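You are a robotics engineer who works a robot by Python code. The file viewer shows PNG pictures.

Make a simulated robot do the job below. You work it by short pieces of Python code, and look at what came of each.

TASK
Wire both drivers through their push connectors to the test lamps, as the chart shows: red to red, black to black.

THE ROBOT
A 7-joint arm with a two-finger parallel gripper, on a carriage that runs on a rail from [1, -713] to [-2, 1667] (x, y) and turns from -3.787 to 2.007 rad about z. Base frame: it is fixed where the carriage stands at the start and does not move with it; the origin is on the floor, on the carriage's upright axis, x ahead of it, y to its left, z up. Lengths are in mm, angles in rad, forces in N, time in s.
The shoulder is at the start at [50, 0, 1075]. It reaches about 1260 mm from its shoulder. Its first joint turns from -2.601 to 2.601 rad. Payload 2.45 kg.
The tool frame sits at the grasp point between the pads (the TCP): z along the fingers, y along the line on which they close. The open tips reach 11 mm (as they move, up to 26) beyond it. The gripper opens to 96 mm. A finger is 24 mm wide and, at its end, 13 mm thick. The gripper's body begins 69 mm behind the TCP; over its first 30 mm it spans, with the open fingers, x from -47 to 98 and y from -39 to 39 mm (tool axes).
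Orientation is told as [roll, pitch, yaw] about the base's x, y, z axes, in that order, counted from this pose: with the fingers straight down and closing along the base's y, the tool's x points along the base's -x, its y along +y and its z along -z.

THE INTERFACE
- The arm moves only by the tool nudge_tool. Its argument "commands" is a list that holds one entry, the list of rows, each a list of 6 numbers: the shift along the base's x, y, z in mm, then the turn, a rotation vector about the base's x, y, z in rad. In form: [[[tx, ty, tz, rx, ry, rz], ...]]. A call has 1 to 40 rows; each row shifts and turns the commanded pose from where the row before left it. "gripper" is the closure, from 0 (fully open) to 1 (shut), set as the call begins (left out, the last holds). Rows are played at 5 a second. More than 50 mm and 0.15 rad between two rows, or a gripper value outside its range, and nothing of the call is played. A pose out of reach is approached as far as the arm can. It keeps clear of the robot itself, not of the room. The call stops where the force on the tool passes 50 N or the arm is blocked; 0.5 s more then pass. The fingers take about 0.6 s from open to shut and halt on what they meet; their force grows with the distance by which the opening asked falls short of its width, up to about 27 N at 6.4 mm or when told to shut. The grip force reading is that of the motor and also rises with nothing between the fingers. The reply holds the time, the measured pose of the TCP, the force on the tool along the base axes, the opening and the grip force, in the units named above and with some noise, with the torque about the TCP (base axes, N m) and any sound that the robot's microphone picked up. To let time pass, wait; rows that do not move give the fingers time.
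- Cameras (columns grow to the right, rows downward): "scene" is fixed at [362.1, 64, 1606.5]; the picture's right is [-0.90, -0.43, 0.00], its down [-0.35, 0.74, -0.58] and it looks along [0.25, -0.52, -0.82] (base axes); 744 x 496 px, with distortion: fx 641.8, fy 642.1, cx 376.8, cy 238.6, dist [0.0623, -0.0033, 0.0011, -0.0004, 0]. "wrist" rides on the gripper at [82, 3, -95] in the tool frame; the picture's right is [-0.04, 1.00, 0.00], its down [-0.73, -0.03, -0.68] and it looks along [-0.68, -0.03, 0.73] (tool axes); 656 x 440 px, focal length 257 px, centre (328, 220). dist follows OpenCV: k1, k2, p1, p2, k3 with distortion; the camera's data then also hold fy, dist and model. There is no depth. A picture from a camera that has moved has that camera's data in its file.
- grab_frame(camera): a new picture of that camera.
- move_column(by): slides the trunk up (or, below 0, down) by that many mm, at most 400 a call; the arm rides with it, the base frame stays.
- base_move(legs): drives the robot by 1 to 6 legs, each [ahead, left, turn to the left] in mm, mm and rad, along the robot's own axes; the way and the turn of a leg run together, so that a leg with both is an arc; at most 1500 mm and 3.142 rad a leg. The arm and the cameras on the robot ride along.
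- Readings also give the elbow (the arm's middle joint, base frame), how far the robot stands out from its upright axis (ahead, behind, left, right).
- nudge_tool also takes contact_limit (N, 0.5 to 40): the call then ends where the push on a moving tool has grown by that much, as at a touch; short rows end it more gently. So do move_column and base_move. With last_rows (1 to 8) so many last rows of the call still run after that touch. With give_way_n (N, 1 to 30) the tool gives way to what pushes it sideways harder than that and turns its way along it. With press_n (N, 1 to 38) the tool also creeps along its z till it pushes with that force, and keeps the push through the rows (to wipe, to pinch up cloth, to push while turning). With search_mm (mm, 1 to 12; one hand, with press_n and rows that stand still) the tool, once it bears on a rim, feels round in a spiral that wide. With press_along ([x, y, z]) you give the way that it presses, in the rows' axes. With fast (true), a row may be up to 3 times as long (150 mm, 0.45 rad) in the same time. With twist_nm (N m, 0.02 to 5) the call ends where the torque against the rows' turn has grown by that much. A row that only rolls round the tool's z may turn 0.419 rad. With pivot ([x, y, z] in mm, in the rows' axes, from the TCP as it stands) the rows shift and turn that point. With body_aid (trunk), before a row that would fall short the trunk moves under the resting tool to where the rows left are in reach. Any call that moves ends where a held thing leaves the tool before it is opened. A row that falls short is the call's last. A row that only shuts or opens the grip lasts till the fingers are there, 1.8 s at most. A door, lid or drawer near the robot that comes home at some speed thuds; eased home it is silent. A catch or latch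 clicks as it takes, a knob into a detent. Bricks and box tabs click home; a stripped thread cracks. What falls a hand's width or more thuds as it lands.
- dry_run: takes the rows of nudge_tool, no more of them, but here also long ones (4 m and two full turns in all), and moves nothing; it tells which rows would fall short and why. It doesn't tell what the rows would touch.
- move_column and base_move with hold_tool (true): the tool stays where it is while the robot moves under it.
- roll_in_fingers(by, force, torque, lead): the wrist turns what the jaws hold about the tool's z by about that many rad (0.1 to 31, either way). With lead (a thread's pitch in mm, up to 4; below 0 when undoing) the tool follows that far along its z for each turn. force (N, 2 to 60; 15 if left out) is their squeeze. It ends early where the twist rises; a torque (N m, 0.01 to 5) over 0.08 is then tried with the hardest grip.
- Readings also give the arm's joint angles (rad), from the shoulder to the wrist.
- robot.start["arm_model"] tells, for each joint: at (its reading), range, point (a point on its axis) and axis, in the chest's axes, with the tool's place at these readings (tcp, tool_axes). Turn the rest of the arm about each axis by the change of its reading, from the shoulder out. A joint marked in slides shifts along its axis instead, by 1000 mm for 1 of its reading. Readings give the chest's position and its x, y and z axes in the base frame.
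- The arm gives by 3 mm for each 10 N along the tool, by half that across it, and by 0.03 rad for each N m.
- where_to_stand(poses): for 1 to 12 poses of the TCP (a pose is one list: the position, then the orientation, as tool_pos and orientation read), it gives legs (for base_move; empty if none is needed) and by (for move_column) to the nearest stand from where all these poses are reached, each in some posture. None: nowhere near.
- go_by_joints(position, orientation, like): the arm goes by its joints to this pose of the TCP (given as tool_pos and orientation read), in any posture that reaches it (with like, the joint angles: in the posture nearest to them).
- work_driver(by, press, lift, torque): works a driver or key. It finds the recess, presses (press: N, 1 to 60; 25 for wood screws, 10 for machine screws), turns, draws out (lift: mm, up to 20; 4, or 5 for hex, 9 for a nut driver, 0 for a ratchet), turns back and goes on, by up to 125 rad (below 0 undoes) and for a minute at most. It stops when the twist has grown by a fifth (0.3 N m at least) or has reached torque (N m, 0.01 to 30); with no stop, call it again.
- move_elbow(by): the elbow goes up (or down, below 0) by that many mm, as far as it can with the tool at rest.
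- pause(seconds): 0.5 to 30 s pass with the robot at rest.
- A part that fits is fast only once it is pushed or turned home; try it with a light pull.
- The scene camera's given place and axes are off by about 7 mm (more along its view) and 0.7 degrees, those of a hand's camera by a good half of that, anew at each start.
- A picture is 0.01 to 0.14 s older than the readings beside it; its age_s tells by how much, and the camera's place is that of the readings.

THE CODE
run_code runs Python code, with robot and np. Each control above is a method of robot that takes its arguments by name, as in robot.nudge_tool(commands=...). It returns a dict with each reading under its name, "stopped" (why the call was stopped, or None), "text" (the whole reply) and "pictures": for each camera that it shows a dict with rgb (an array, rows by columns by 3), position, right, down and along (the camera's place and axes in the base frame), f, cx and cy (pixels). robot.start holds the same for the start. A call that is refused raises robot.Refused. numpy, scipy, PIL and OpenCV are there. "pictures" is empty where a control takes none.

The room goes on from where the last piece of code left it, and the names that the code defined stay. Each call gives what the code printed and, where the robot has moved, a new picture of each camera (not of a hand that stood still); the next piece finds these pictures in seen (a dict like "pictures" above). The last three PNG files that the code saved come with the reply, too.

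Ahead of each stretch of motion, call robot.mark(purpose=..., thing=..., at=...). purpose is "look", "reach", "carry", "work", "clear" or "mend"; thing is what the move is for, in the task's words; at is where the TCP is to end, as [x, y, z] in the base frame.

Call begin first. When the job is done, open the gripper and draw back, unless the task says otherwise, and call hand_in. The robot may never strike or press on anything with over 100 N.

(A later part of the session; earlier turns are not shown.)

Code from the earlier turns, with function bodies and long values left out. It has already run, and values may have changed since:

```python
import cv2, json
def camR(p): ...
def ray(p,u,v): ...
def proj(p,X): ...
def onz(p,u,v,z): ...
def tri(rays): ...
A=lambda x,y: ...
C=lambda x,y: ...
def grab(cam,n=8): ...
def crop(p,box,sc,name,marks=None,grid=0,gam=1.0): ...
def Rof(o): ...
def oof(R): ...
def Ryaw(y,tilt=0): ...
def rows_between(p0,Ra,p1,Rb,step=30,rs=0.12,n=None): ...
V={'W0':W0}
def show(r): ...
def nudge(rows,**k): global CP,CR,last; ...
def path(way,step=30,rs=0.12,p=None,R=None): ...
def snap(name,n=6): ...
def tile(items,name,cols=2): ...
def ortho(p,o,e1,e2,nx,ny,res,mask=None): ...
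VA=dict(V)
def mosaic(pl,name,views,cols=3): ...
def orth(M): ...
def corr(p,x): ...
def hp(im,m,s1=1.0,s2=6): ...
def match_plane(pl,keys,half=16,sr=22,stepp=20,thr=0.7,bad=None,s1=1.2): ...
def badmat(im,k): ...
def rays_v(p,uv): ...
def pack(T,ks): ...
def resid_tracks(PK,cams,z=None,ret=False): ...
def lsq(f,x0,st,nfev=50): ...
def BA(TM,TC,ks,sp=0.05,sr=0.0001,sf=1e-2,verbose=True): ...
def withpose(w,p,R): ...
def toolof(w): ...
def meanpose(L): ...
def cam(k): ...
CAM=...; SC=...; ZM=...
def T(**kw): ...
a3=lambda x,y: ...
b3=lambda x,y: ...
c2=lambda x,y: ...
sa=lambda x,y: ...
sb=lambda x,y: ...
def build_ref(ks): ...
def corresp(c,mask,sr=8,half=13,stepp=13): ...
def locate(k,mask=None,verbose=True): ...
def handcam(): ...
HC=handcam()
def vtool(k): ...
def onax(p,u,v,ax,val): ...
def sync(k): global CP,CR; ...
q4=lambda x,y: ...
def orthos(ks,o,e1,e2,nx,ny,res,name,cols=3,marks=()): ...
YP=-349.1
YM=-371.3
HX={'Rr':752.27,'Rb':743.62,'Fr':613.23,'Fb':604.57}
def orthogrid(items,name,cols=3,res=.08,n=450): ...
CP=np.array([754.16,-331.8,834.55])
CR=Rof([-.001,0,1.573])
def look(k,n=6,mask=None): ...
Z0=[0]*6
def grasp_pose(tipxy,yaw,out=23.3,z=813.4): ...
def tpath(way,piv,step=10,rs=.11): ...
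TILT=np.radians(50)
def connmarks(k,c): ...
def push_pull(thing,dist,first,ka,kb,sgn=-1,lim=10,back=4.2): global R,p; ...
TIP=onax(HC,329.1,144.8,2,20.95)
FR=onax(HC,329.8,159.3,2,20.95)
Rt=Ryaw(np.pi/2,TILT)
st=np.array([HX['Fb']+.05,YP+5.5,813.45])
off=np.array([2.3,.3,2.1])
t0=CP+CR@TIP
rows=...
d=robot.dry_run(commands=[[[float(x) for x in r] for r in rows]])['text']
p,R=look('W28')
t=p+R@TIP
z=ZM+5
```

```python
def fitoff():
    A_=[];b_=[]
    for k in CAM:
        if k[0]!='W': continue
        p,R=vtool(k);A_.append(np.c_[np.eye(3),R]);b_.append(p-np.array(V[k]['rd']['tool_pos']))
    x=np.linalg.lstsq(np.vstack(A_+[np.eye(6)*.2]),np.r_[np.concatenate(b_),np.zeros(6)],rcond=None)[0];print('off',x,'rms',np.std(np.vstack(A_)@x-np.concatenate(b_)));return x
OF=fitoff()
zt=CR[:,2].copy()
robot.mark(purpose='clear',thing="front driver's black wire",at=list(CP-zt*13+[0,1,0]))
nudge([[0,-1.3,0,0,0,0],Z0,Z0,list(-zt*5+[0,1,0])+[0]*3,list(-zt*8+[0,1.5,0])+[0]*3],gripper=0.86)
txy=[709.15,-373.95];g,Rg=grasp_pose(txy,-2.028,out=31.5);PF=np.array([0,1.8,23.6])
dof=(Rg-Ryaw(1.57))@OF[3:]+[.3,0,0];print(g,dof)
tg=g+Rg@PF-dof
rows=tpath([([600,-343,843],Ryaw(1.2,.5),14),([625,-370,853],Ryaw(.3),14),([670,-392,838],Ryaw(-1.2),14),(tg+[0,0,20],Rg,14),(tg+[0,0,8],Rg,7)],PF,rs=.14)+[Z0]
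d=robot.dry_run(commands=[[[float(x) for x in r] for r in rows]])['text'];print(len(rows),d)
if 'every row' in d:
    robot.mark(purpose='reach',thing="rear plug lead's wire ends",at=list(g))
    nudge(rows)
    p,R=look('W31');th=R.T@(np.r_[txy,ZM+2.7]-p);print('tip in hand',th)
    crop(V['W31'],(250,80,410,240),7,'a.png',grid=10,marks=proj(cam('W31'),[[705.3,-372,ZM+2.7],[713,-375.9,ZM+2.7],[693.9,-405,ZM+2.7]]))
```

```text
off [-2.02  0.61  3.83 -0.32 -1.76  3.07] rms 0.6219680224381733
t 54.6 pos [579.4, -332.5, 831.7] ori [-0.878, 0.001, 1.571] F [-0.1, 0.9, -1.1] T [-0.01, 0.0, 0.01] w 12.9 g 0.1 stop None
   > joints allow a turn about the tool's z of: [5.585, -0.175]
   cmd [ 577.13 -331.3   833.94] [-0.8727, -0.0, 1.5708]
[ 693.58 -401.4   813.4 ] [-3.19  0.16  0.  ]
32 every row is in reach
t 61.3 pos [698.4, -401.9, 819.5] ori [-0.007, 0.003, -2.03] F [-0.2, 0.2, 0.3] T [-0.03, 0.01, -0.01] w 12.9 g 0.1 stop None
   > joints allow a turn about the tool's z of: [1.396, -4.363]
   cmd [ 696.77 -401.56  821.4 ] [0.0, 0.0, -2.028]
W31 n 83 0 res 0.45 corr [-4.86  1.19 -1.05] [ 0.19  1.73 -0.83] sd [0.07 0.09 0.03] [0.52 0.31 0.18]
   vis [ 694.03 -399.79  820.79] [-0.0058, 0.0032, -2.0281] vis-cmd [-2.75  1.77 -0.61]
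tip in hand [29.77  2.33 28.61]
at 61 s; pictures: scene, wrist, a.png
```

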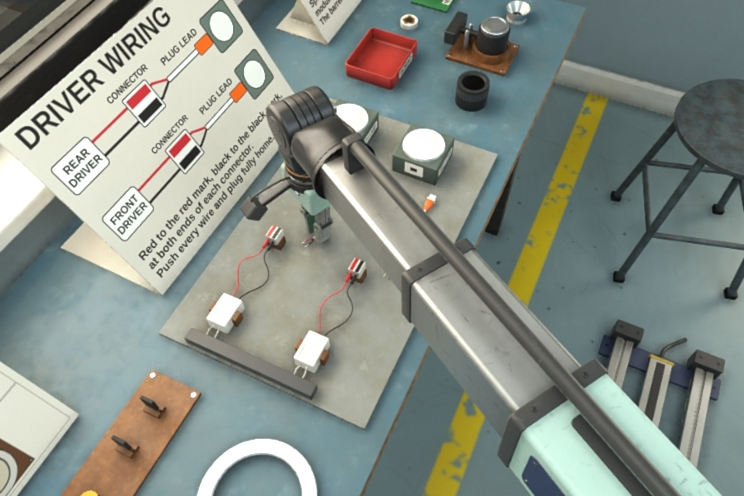

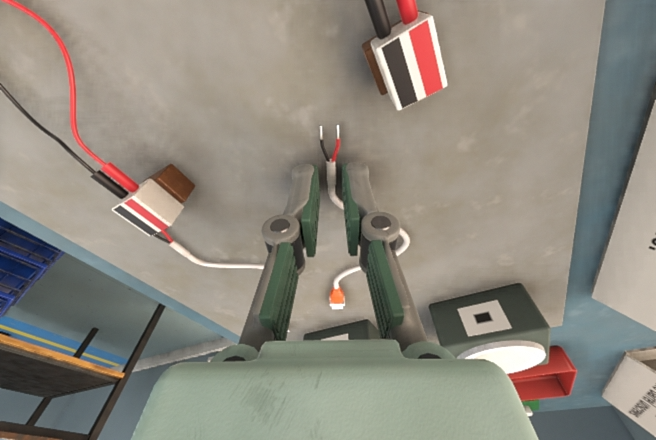

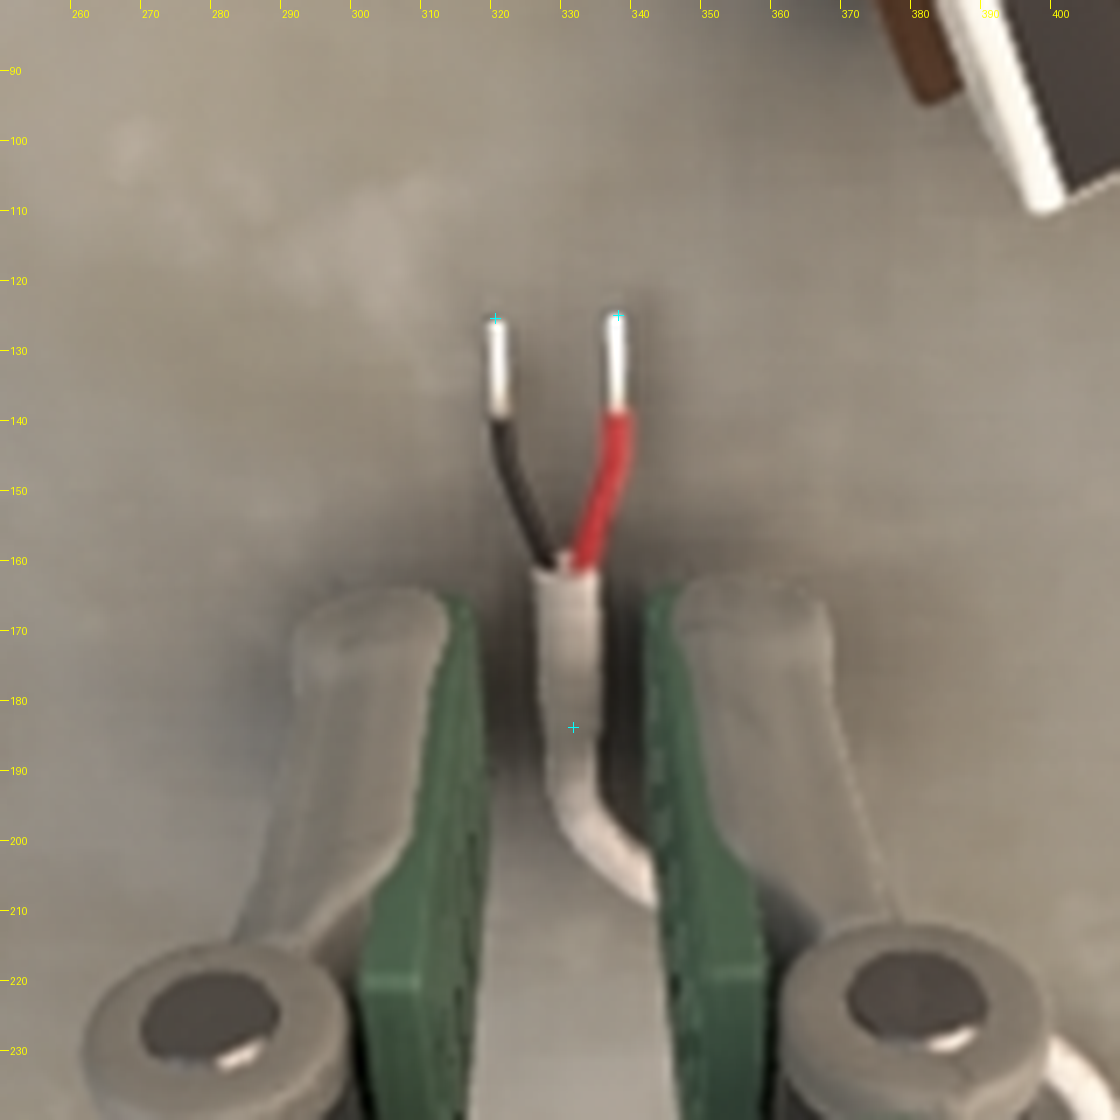

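```python
d=R@np.array([th[0]-31.2,th[1]-1.85,0]);d[2]=813.35-p[2]
r=nudge([list(d*[.7,.7,.6])+[0]*3,list(d*[.3,.3,.4])+[0]*3,Z0])
p,R=look('W32');print(R.T@(np.r_[txy,ZM+2.7]-p))
if abs(r['force'][2])<2.5 and p[2]<814.2:
    r=nudge([Z0]*3,gripper=1.0)
    p,R=look('W33')
    tile([(V['W32'],(295,120,365,220),10),(V['W33'],(295,120,365,220),10)],'a.png')
```

```text
t 62.1 pos [698.0, -404.1, 811.2] ori [-0.007, 0.003, -2.03] F [0.3, 0.4, -0.2] T [0.03, 0.0, -0.01] w 12.9 g 0.1 stop None
   > joints allow a turn about the tool's z of: [1.396, -4.363]
   cmd [ 696.57 -403.06  813.96] [0.0, 0.0, -2.028]
W32 n 90 0 res 0.53 corr [-4.97  1.61 -1.  ] [ 0.68  1.96 -1.06] sd [0.07 0.09 0.03] [0.51 0.31 0.18]
   vis [ 693.95 -401.62  813.2 ] [-0.0065, 0.0044, -2.0268] vis-cmd [-2.62  1.44 -0.76]
[31.44  1.6  21.07]
t 63.1 pos [698.0, -404.0, 811.2] ori [-0.007, 0.003, -2.03] F [-0.1, -0.2, 0.3] T [0.01, -0.01, -0.01] w 7.9 g 26.6 stop None
   > mean force: [0.04, -0.07, -0.07]
   > joints allow a turn about the tool's z of: [1.396, -4.363]
   cmd [ 696.57 -403.06  813.96] [0.0, 0.0, -2.028]
W33 n 94 0 res 0.5 corr [-4.73  1.41 -0.8 ] [-0.49  1.75 -0.79] sd [0.07 0.08 0.03] [0.48 0.29 0.16]
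   vis [ 694.1  -401.76  813.01] [-0.0065, 0.0031, -2.0271] vis-cmd [-2.47  1.29 -0.94]
at 63 s; pictures: scene, wrist, a.png
```

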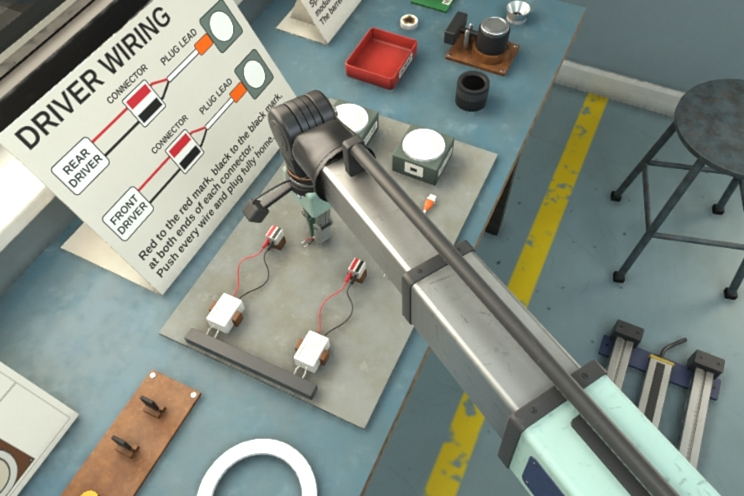

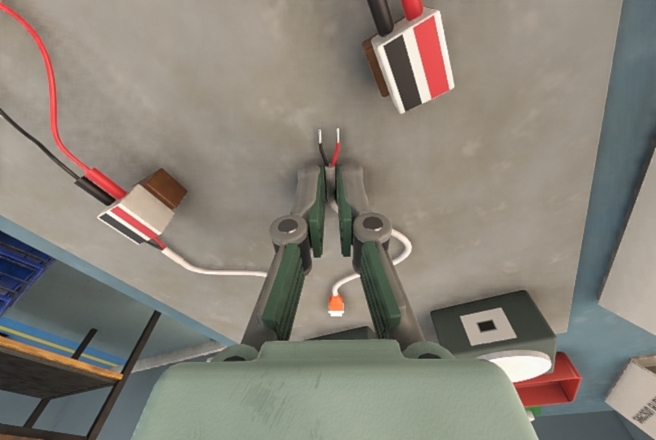

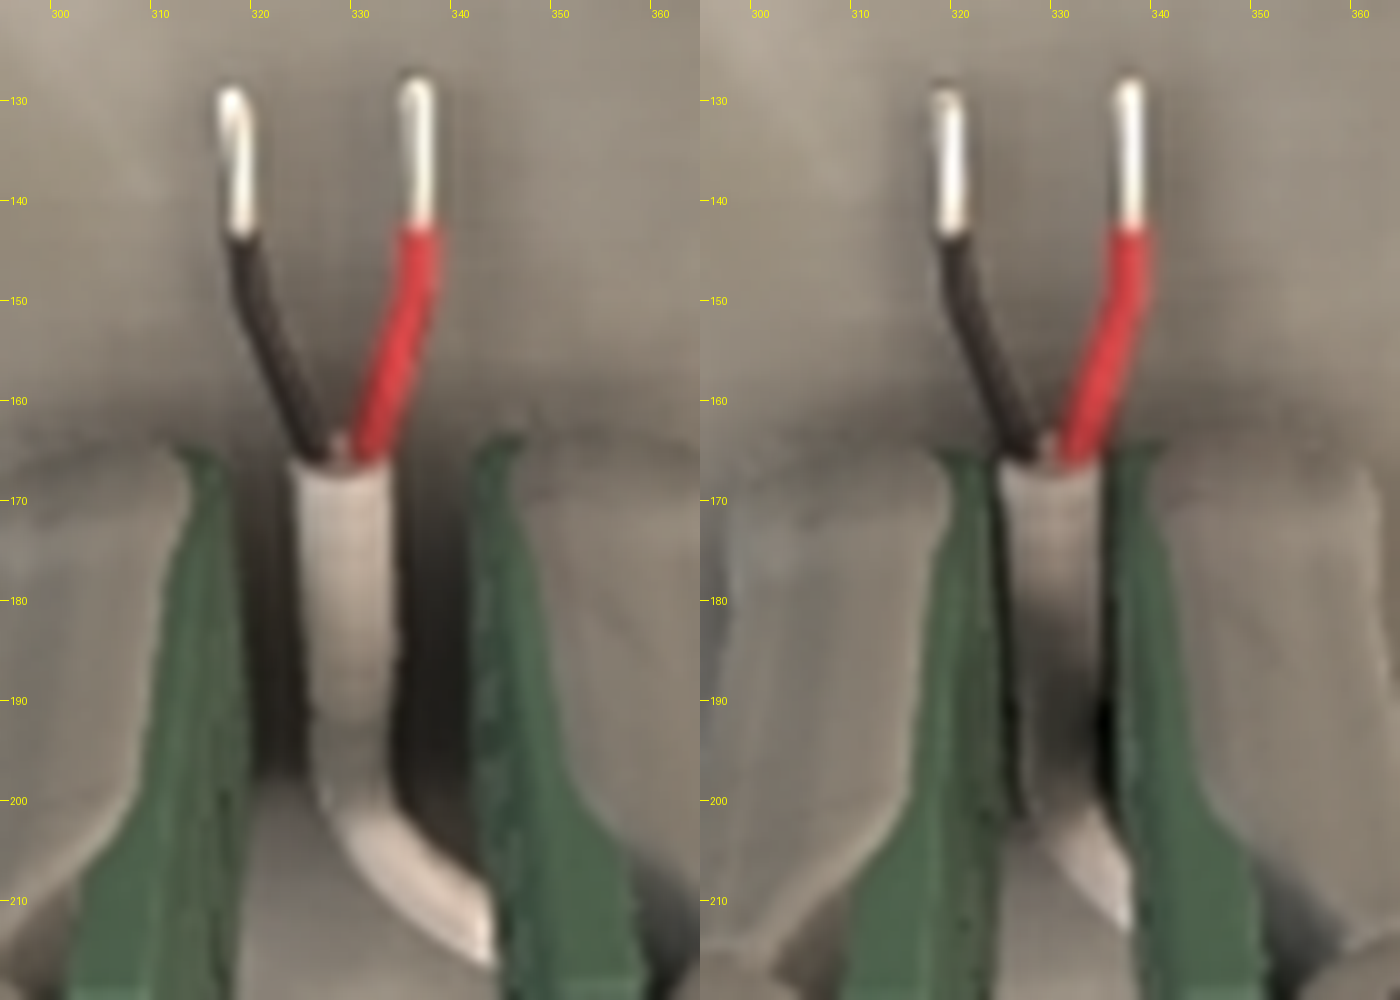

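```python
TB=onax(HC,319.6,128.5,2,21.0);TR=onax(HC,337.9,127.7,2,21.0);TIP=(TB+TR)/2;SH=onax(HC,330.1,165.5,2,21.0);print(TB,TR,SH)
Rt=Ryaw(-np.pi/2);st=np.array([(HX['Rr']+HX['Rb'])/2,YM-5.5,813.45]);off=np.array([-2.7,.8,-.6]);t0=CP+CR@TIP
robot.mark(purpose='carry',thing="rear plug lead's wire ends",at=list(st-Rt@TIP))
r=nudge(tpath([(t0+[4,-3,13],Ryaw(-1.97),7)],TIP))
p,R=look('W34')
tile([(V['W33'],(295,120,365,220),10,dict(grid=10,marks=proj(HC,[TB,TR,SH]))),(V['W34'],(295,120,365,220),10,dict(grid=10,marks=proj(HC,[TB,TR,SH])))],'a.png')
```

```text
[31.57 -2.25 21.  ] [31.6   6.27 21.  ] [11.81  1.9  21.  ]
t 64.0 pos [703.4, -408.6, 826.1] ori [-0.007, 0.004, -1.969] F [-0.4, 0.7, -0.8] T [-0.02, 0.03, 0.03] w 7.9 g 26.3 stop None
   > joints allow a turn about the tool's z of: [1.571, -4.363]
   cmd [ 702.19 -406.92  826.96] [-0.0, 0.0, -1.97]
W34 n 109 2 res 0.35 corr [-5.18 -0.49 -0.67] [0.45 0.92 0.44] sd [0.06 0.08 0.03] [0.43 0.25 0.15]
   vis [ 699.37 -404.75  826.13] [-0.0058, 0.0037, -1.9697] vis-cmd [-2.82  2.17 -0.83]
at 64 s; pictures: scene, wrist, a.png
```

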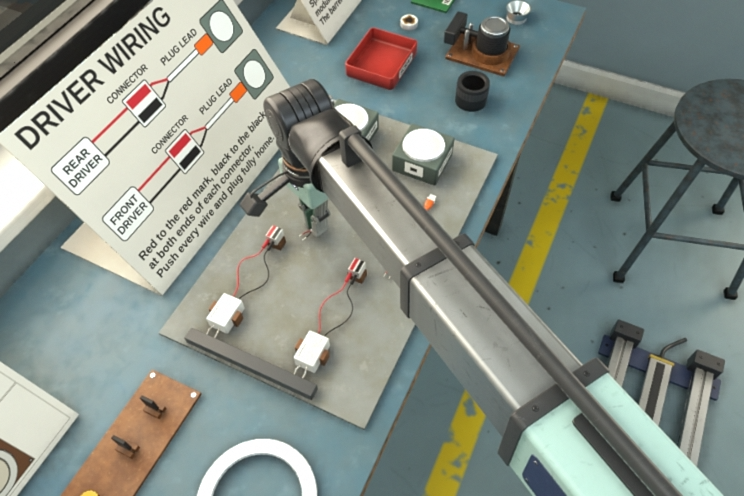

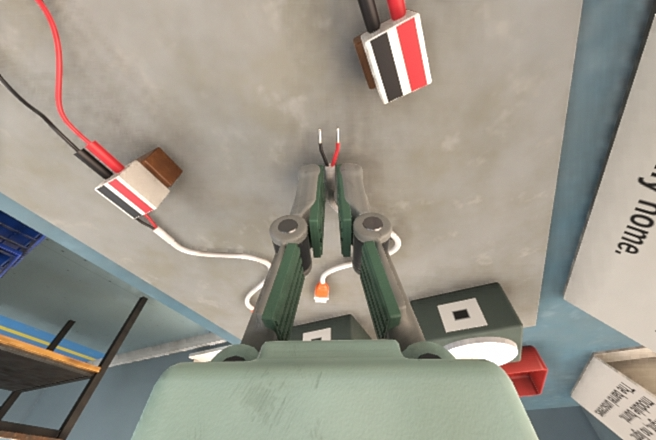

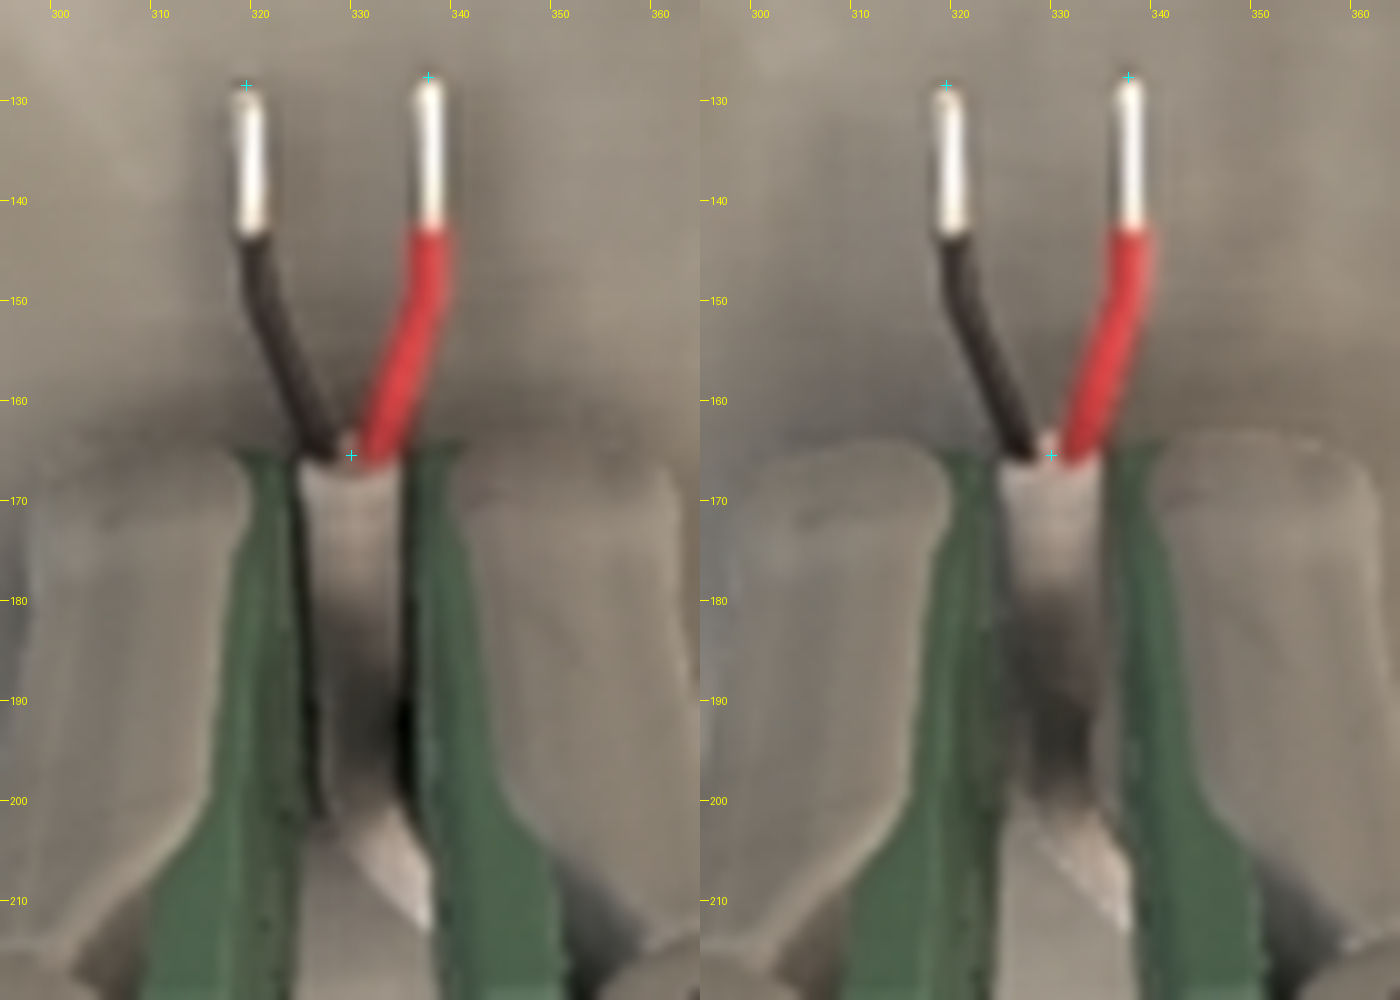

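```python
off=np.array([-2.8,1.0,-.8])
r=nudge(tpath([(st-off+[-12,-3,0],Ryaw(-1.66),10),(st-off,Rt,6)],TIP)+[Z0])
p,R=look('W35');print('tips',p+R@TB,p+R@TR,'mid',p+R@TIP,'goal',st)
crop(V['W35'],(265,50,395,180),8,'a.png',grid=10,marks=list(proj(HC,[TB,TR,SH]))+connmarks('W35','R'))
crop(grab('scene',6),(240,200,330,270),10,'b.png',grid=10,marks=proj(cam('S0'),[p+R@TB,p+R@TR,p+R@SH]))
```

```text
t 65.8 pos [750.8, -409.9, 832.8] ori [-0.008, -0.002, -1.569] F [0.0, 0.2, -0.5] T [0.0, 0.01, 0.02] w 7.9 g 27.6 stop None
   > joints allow a turn about the tool's z of: [1.92, -4.014]
   cmd [ 748.73 -409.39  835.25] [0.0, 0.0, -1.5708]
W35 n 110 81 res 0.19 corr [-5.19 -0.   -1.27] [-1.15  1.72  1.22] sd [0.05 0.05 0.02] [0.25 0.17 0.09]
   vis [ 745.52 -407.9   834.43] [-0.0053, -0.0034, -1.5683] vis-cmd [-3.21  1.48 -0.82]
tips [ 743.09 -376.41  813.34] [ 751.61 -376.36  813.29] mid [ 747.35 -376.39  813.32] goal [ 747.94 -376.8   813.45]
at 66 s; pictures: scene, wrist, a.png, b.png
```

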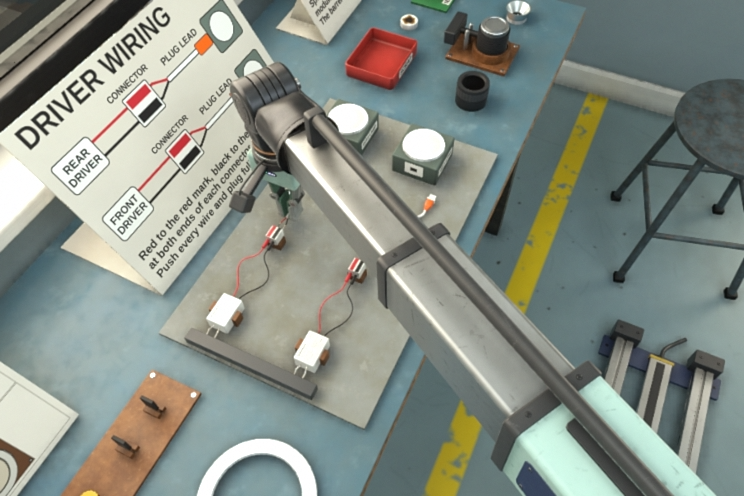

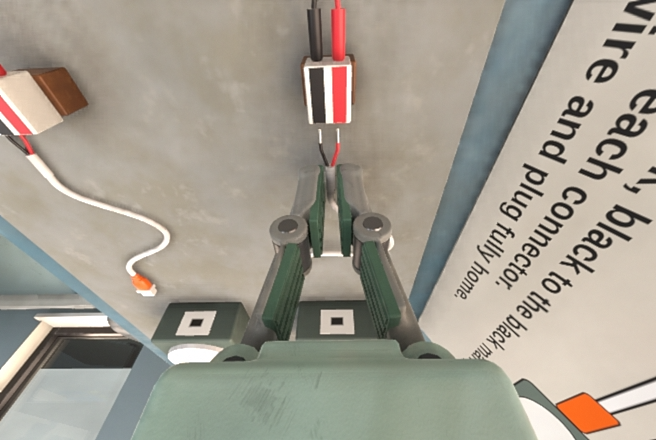

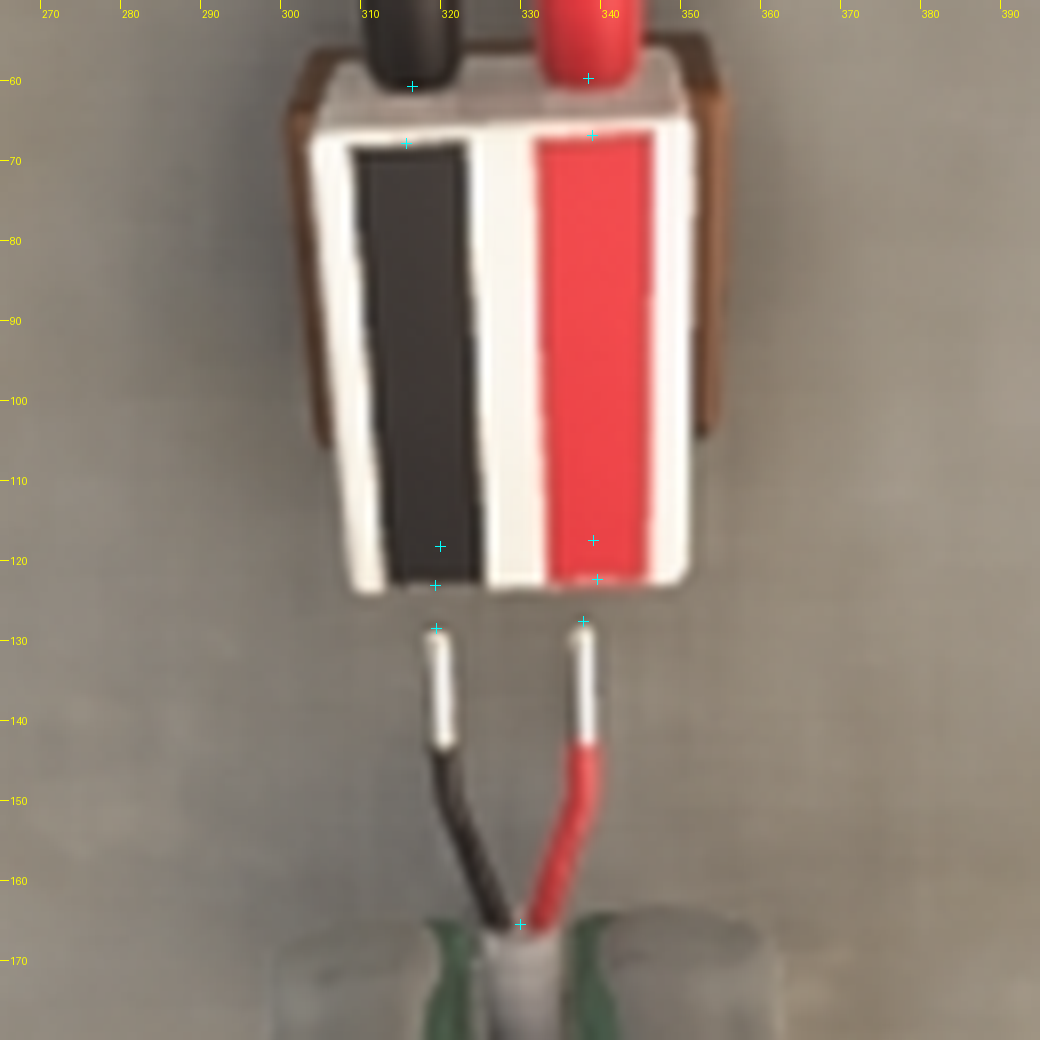

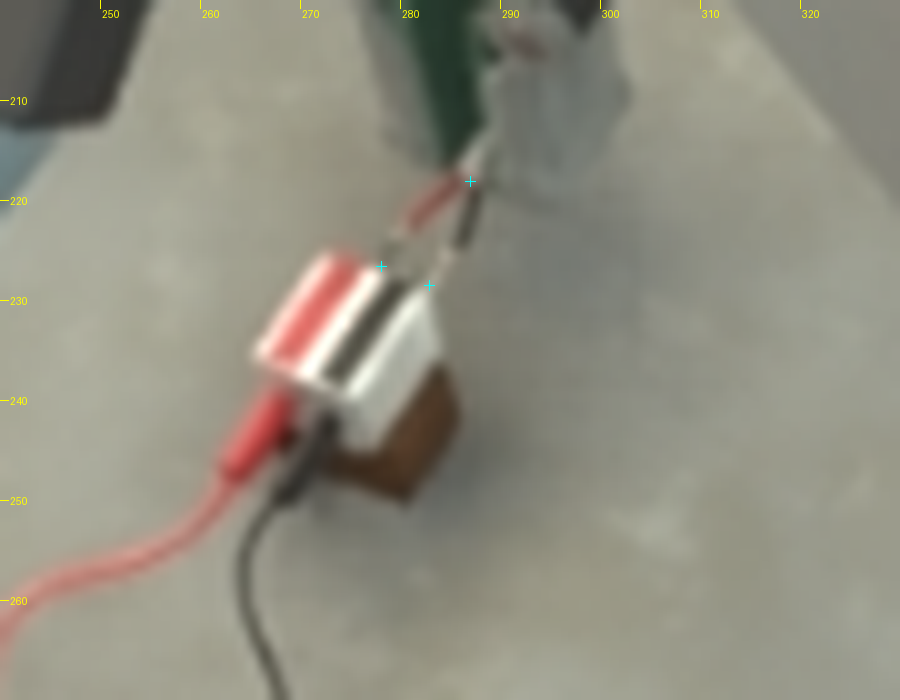

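```python
r=nudge([[.45,3.0,.1,0,0,0],Z0])
p,R=look('W36');t=p+R@TIP;print('tip',t,'goal',st)
if np.hypot(t[0]-st[0],t[2]-st[2])<.7:
    push_pull("rear plug lead's wire ends",-364.0-t[1]+2.8,((st[0]-t[0])*.7,(st[2]-t[2])*.7),'W37','W38',sgn=1,lim=14)
```

```text
t 67.0 pos [748.8, -407.8, 832.7] ori [-0.008, -0.004, -1.569] F [-0.7, 0.5, -0.1] T [0.0, 0.01, -0.03] w 7.9 g 27.3 stop None
   > joints allow a turn about the tool's z of: [1.92, -4.014]
   cmd [ 749.18 -406.39  835.35] [0.0, 0.0, -1.5708]
W36 n 108 83 res 0.22 corr [-4.31 -0.48 -1.55] [-1.02  2.41  0.21] sd [0.05 0.05 0.02] [0.24 0.16 0.09]
   vis [ 745.48 -405.72  834.44] [-0.005, -0.0036, -1.568] vis-cmd [-3.7   0.66 -0.91]
tip [ 747.3  -374.21  813.32] goal [ 747.94 -376.8   813.45]
t 69.1 pos [749.9, -400.2, 833.5] ori [-0.007, -0.014, -1.57] F [0.5, -11.9, 0.1] T [-0.28, 0.07, -0.01] w 7.9 g 26.8 stop None
   > joints allow a turn about the tool's z of: [1.92, -4.014]
   cmd [ 749.63 -393.38  835.44] [0.0, 0.0, -1.5708]
W37 n 104 84 res 0.18 corr [-5.21 -0.35 -1.51] [0.95 1.   0.73] sd [0.05 0.05 0.02] [0.24 0.17 0.09]
   vis [ 746.02 -398.87  834.83] [-0.0054, -0.0132, -1.5699] vis-cmd [-3.61 -5.5  -0.62]
tip [ 747.89 -367.57  813.4 ]
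at 69 s; pictures: scene, wrist, a.png
```

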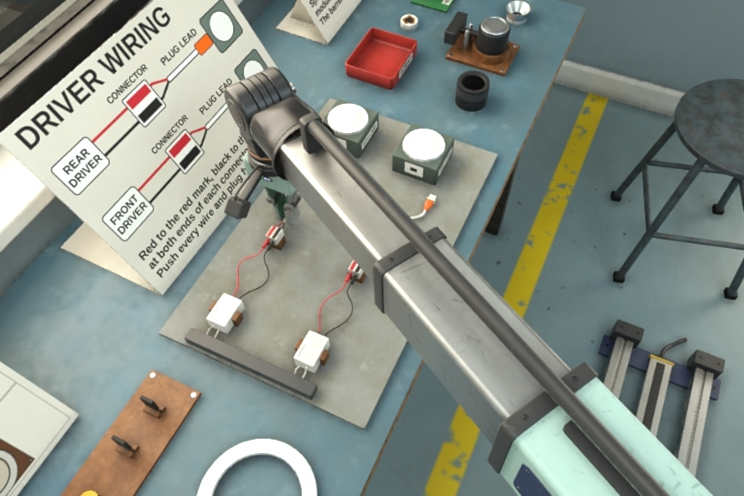

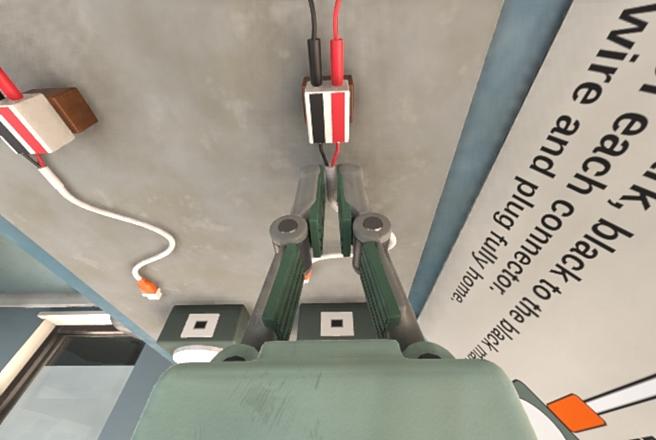

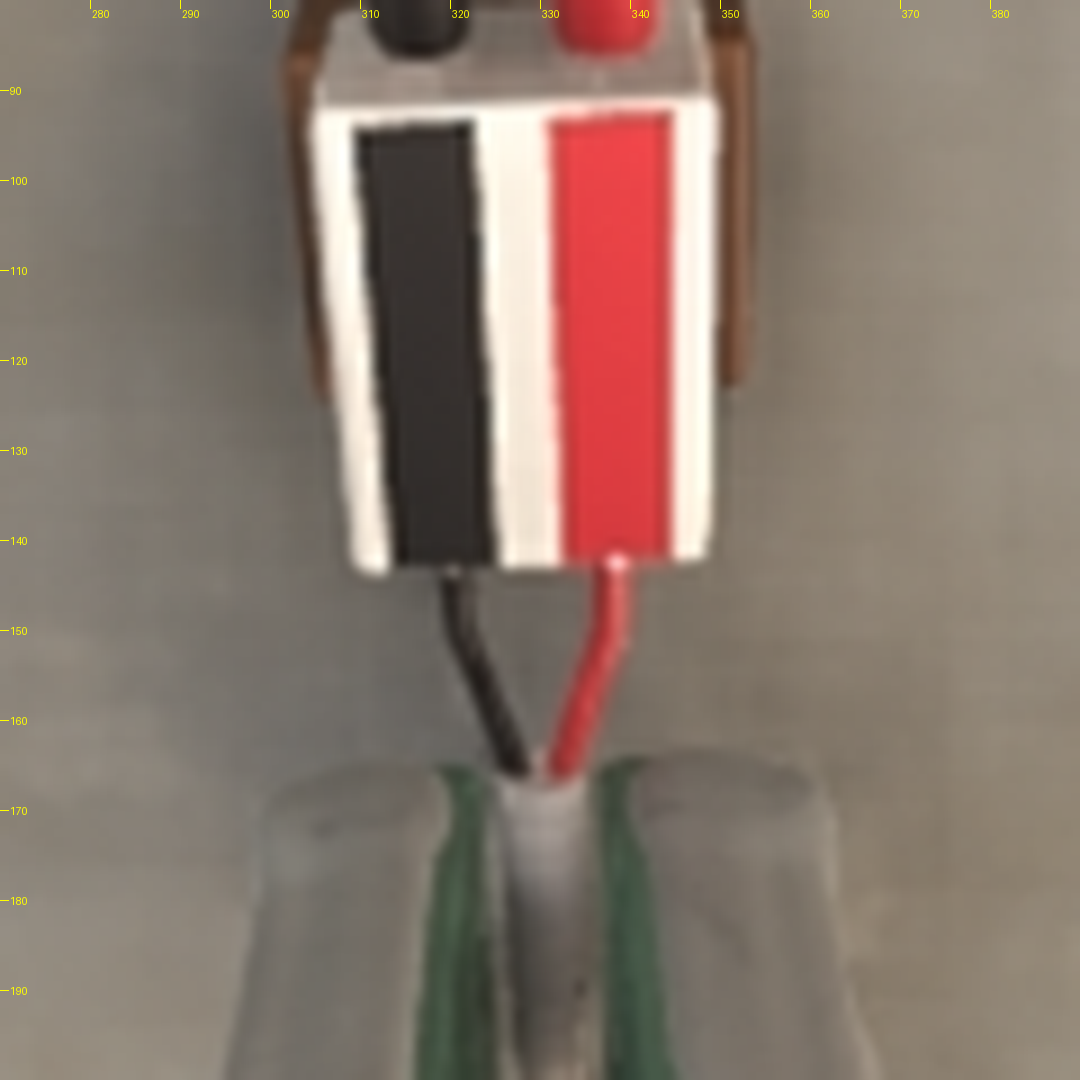

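```python
r=nudge([[0,.9,0,0,0,0]]*4+[Z0],contact_limit=12)
p,R=look('W38');print('tip',p+R@TIP)
crop(V['W38'],(270,80,390,200),9,'a.png',grid=10,marks=list(proj(HC,[TB,TR,SH])))
```

```text
t 70.3 pos [750.2, -396.0, 834.4] ori [-0.007, -0.016, -1.57] F [-0.4, -11.6, 0.1] T [-0.28, 0.07, 0.0] w 7.9 g 26.7 stop None
   > joints allow a turn about the tool's z of: [1.92, -4.014]
   > heard: snap
   cmd [ 749.63 -389.78  835.44] [0.0, 0.0, -1.5708]
W38 n 110 85 res 0.19 corr [-4.2  -0.23 -0.75] [ 0.1   0.48 -0.43] sd [0.05 0.05 0.02] [0.24 0.17 0.09]
   vis [ 746.12 -395.13  834.84] [-0.0063, -0.0153, -1.5699] vis-cmd [-3.52 -5.35 -0.6 ]
tip [ 747.97 -363.87  813.35]
at 70 s; pictures: scene, wrist, a.png
```

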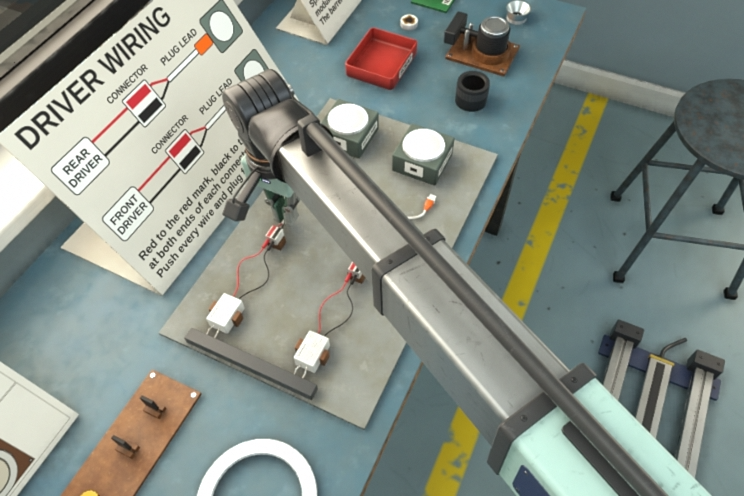

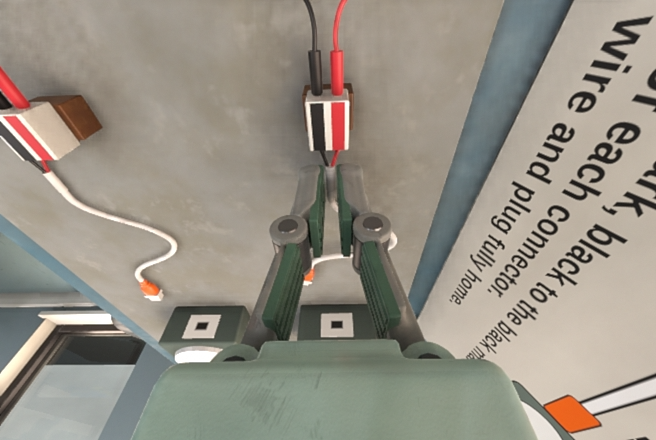

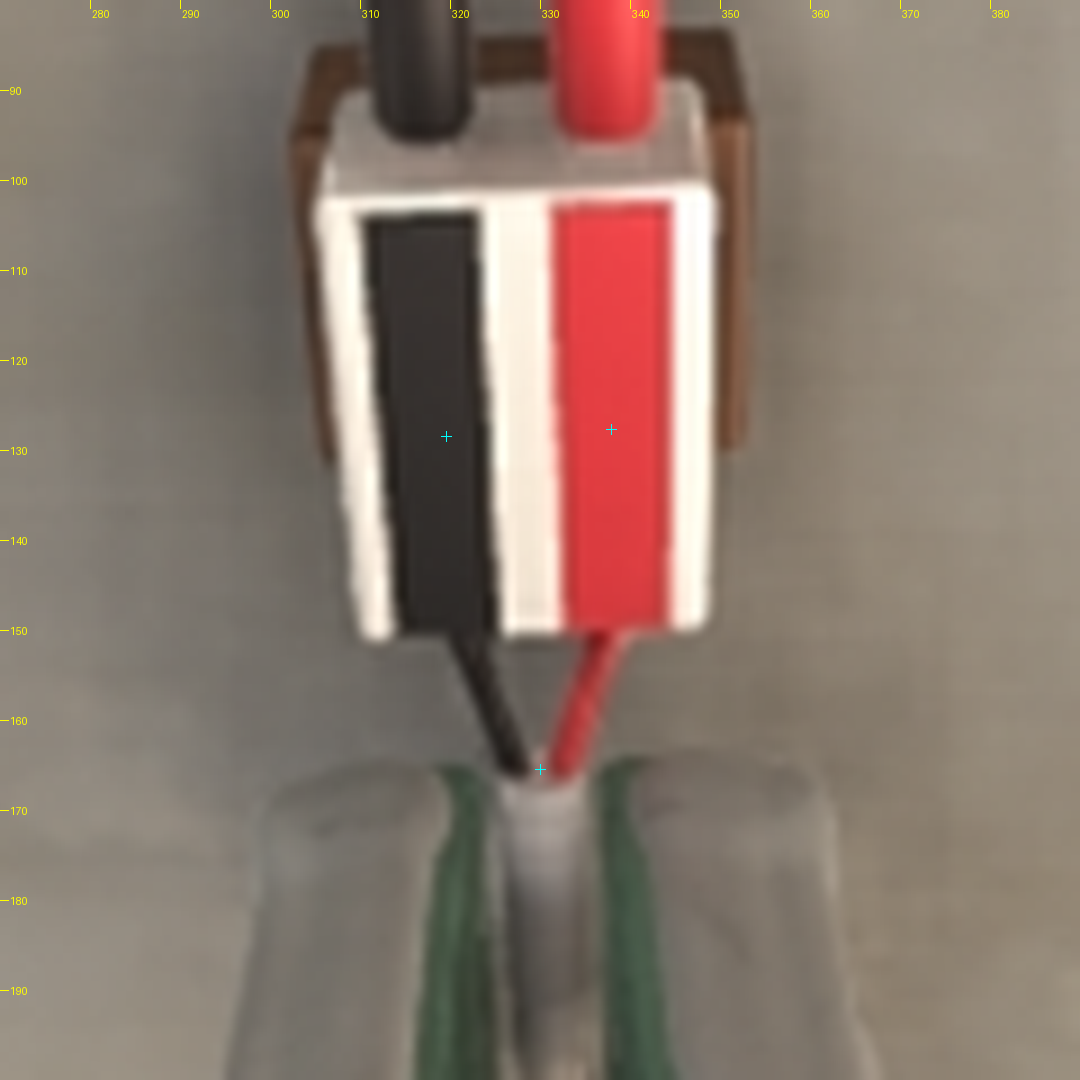

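```python
r=nudge([[0,-2.6,0,0,0,0]]*2+[[0,-1.3,0,0,0,0]]*2+[Z0]*2)
p,R=look('W39');print('tip',p+R@TIP)
VA['S1']=grab('scene',8);CAM['S1']=corr(VA['S1'],SC)
tile([(V['W31'],(450,295,520,345),9),(V['W35'],(305,295,375,345),9),(V['W35'],(165,300,235,350),9),(V['W1'],(160,110,230,160),9)],'a.png')
tile([(V['W39'],(280,235,400,315),6),(VA['S1'],(330,150,450,230),6)],'b.png')
```

```text
t 71.6 pos [750.3, -396.3, 834.0] ori [-0.009, 0.001, -1.568] F [-0.4, 3.0, -0.6] T [0.04, 0.05, 0.01] w 7.9 g 27.2 stop None
   > mean force: [-0.49, 1.69, -0.22]
   > joints allow a turn about the tool's z of: [1.92, -4.014]
   cmd [ 749.63 -397.58  835.44] [0.0, 0.0, -1.5708]
W39 n 106 85 res 0.22 corr [-4.37 -1.39 -1.13] [-1.23  1.44  0.2 ] sd [0.05 0.05 0.02] [0.24 0.17 0.09]
   vis [ 746.23 -395.41  834.44] [-0.0072, -0.0012, -1.5672] vis-cmd [-3.4   2.16 -1.  ]
tip [ 747.98 -363.85  813.39]
at 72 s; pictures: scene, wrist, a.png, b.png
```

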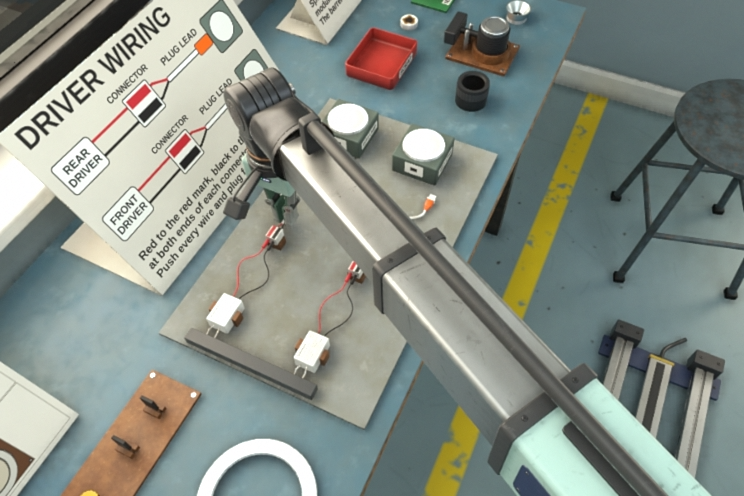

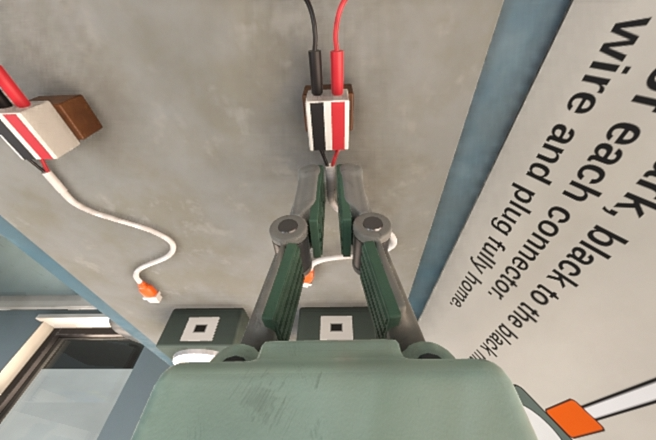

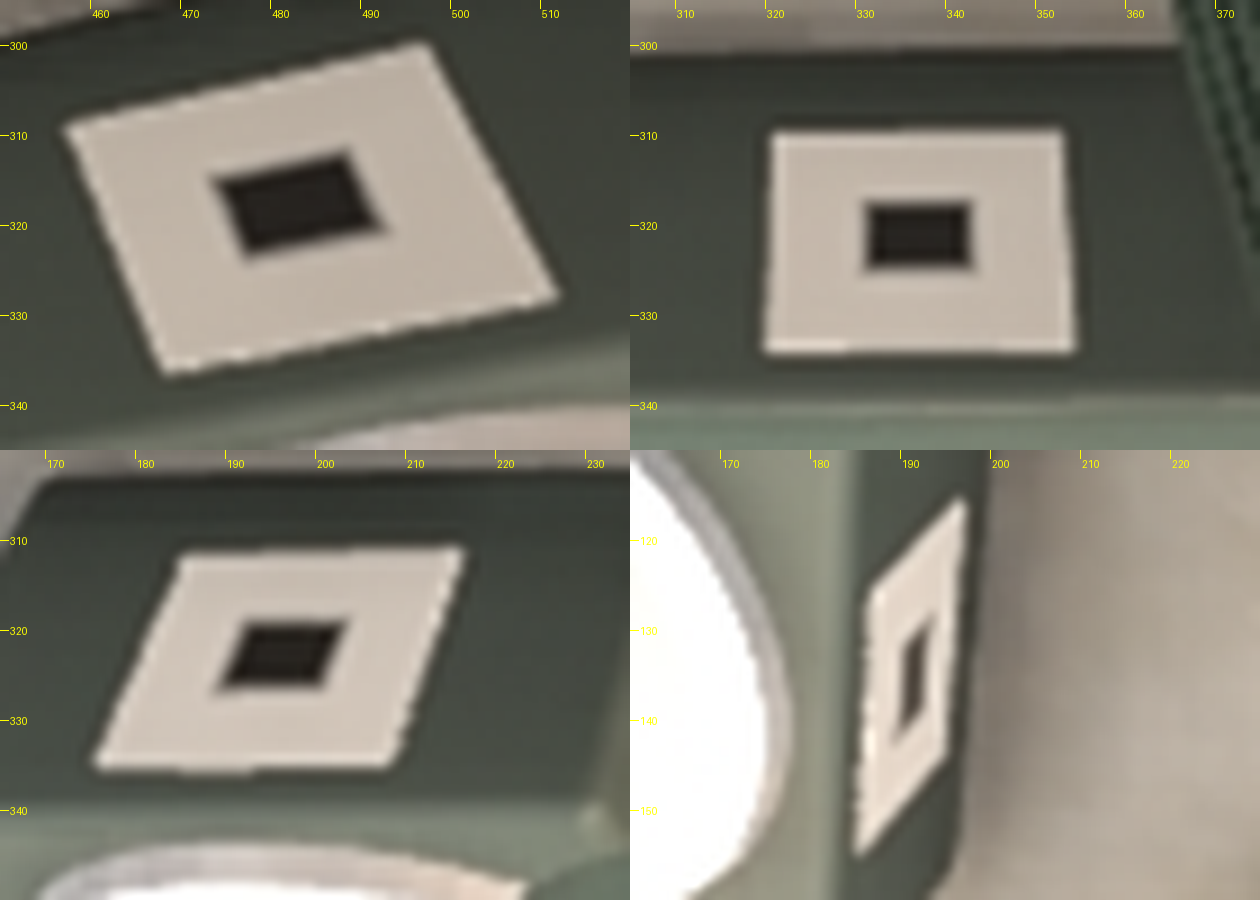

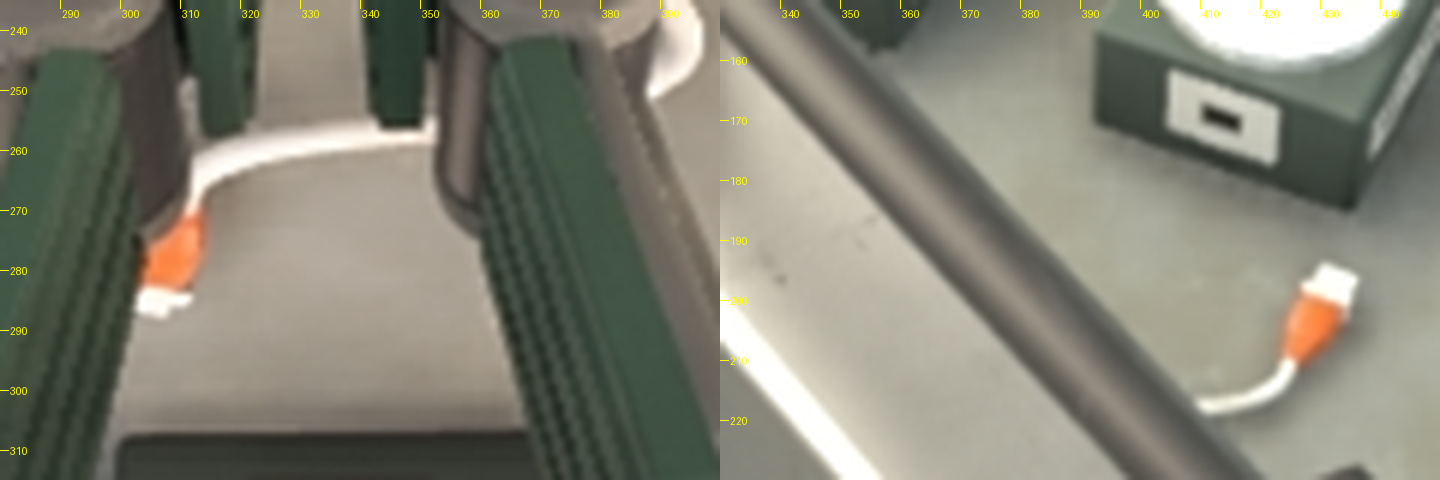

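```python
def darkc(k,uv,rad):
    w=VA[k] if k[0]=='S' else V[k];u,v=int(uv[0]),int(uv[1]);g=w['f32'].mean(2)[v-rad:v+rad+1,u-rad:u+rad+1]
    G=cv2.resize(g,None,fx=8,fy=8,interpolation=cv2.INTER_CUBIC);c=G.shape[0]//2
    thr=(G[c-4:c+4,c-4:c+4].min()+np.percentile(g,85))/2
    n,lab=cv2.connectedComponents((G<thr).astype(np.uint8));ys,xs=np.nonzero(lab==lab[c,c])
    return (u-rad+(xs.mean()+.5)/8,v-rad+(ys.mean()+.5)/8)
obsR={'W31':darkc('W31',(483,317.7),13),'W33':darkc('W33',(487,326),13),'W35':darkc('W35',(337,321),10),'W39':darkc('W39',(336,327),10),'S0':darkc('S0',(337.7,143),6)}
obsF={'W35':darkc('W35',(196.3,322.6),10),'W39':darkc('W39',(200,328.5),10),'W1':(191.5,135.4),'S0':darkc('S0',(413.5,169.5),6)}
SR,e=T(**obsR);print(SR,e);SF,e=T(**obsF);print(SF,e)
print([onax(cam('W35'),*uv,1,SR[1]) for uv in ((331.1,317.3),(343,317.3),(330.9,325),(343.2,325),(337,340.3),(337,300.5))])
for uv in ((312,270.5),(308,283),(305.5,286.5)): print(onz(cam('W39'),*uv,ZM+6))
z=ZM+6
orthogrid([('W31',(642,-513,z)),('W33',(642,-513,z)),('W34',(655,-520,z)),('W35',(564,-530,z)),('W38',(718,-512,z)),('W39',(718,-512,z))],'a.png',res=.12)
tile([(V['W33'],(315,280,360,325),14),(V['W1'],(218,78,273,123),14)],'b.png')
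```

```text
[ 748.08 -568.32  813.47] [0.07, 0.08, 0.04, 0.09, 0.02]
[ 608.99 -568.42  813.44] [0.04, 0.05, 0.12, 0.13]
[array([ 742.24, -568.32,  809.42]), array([ 753.92, -568.32,  809.57]), array([ 742.04, -568.32,  817.16]), array([ 753.84, -568.32,  817.29]), array([ 747.65, -568.32,  831.59]), array([ 748.35, -568.32,  791.34])]
[ 728.23 -497.53  795.56]
[ 722.99 -516.5   795.56]
[ 720.11 -522.18  795.56]
at 72 s; pictures: a.png, b.png
```

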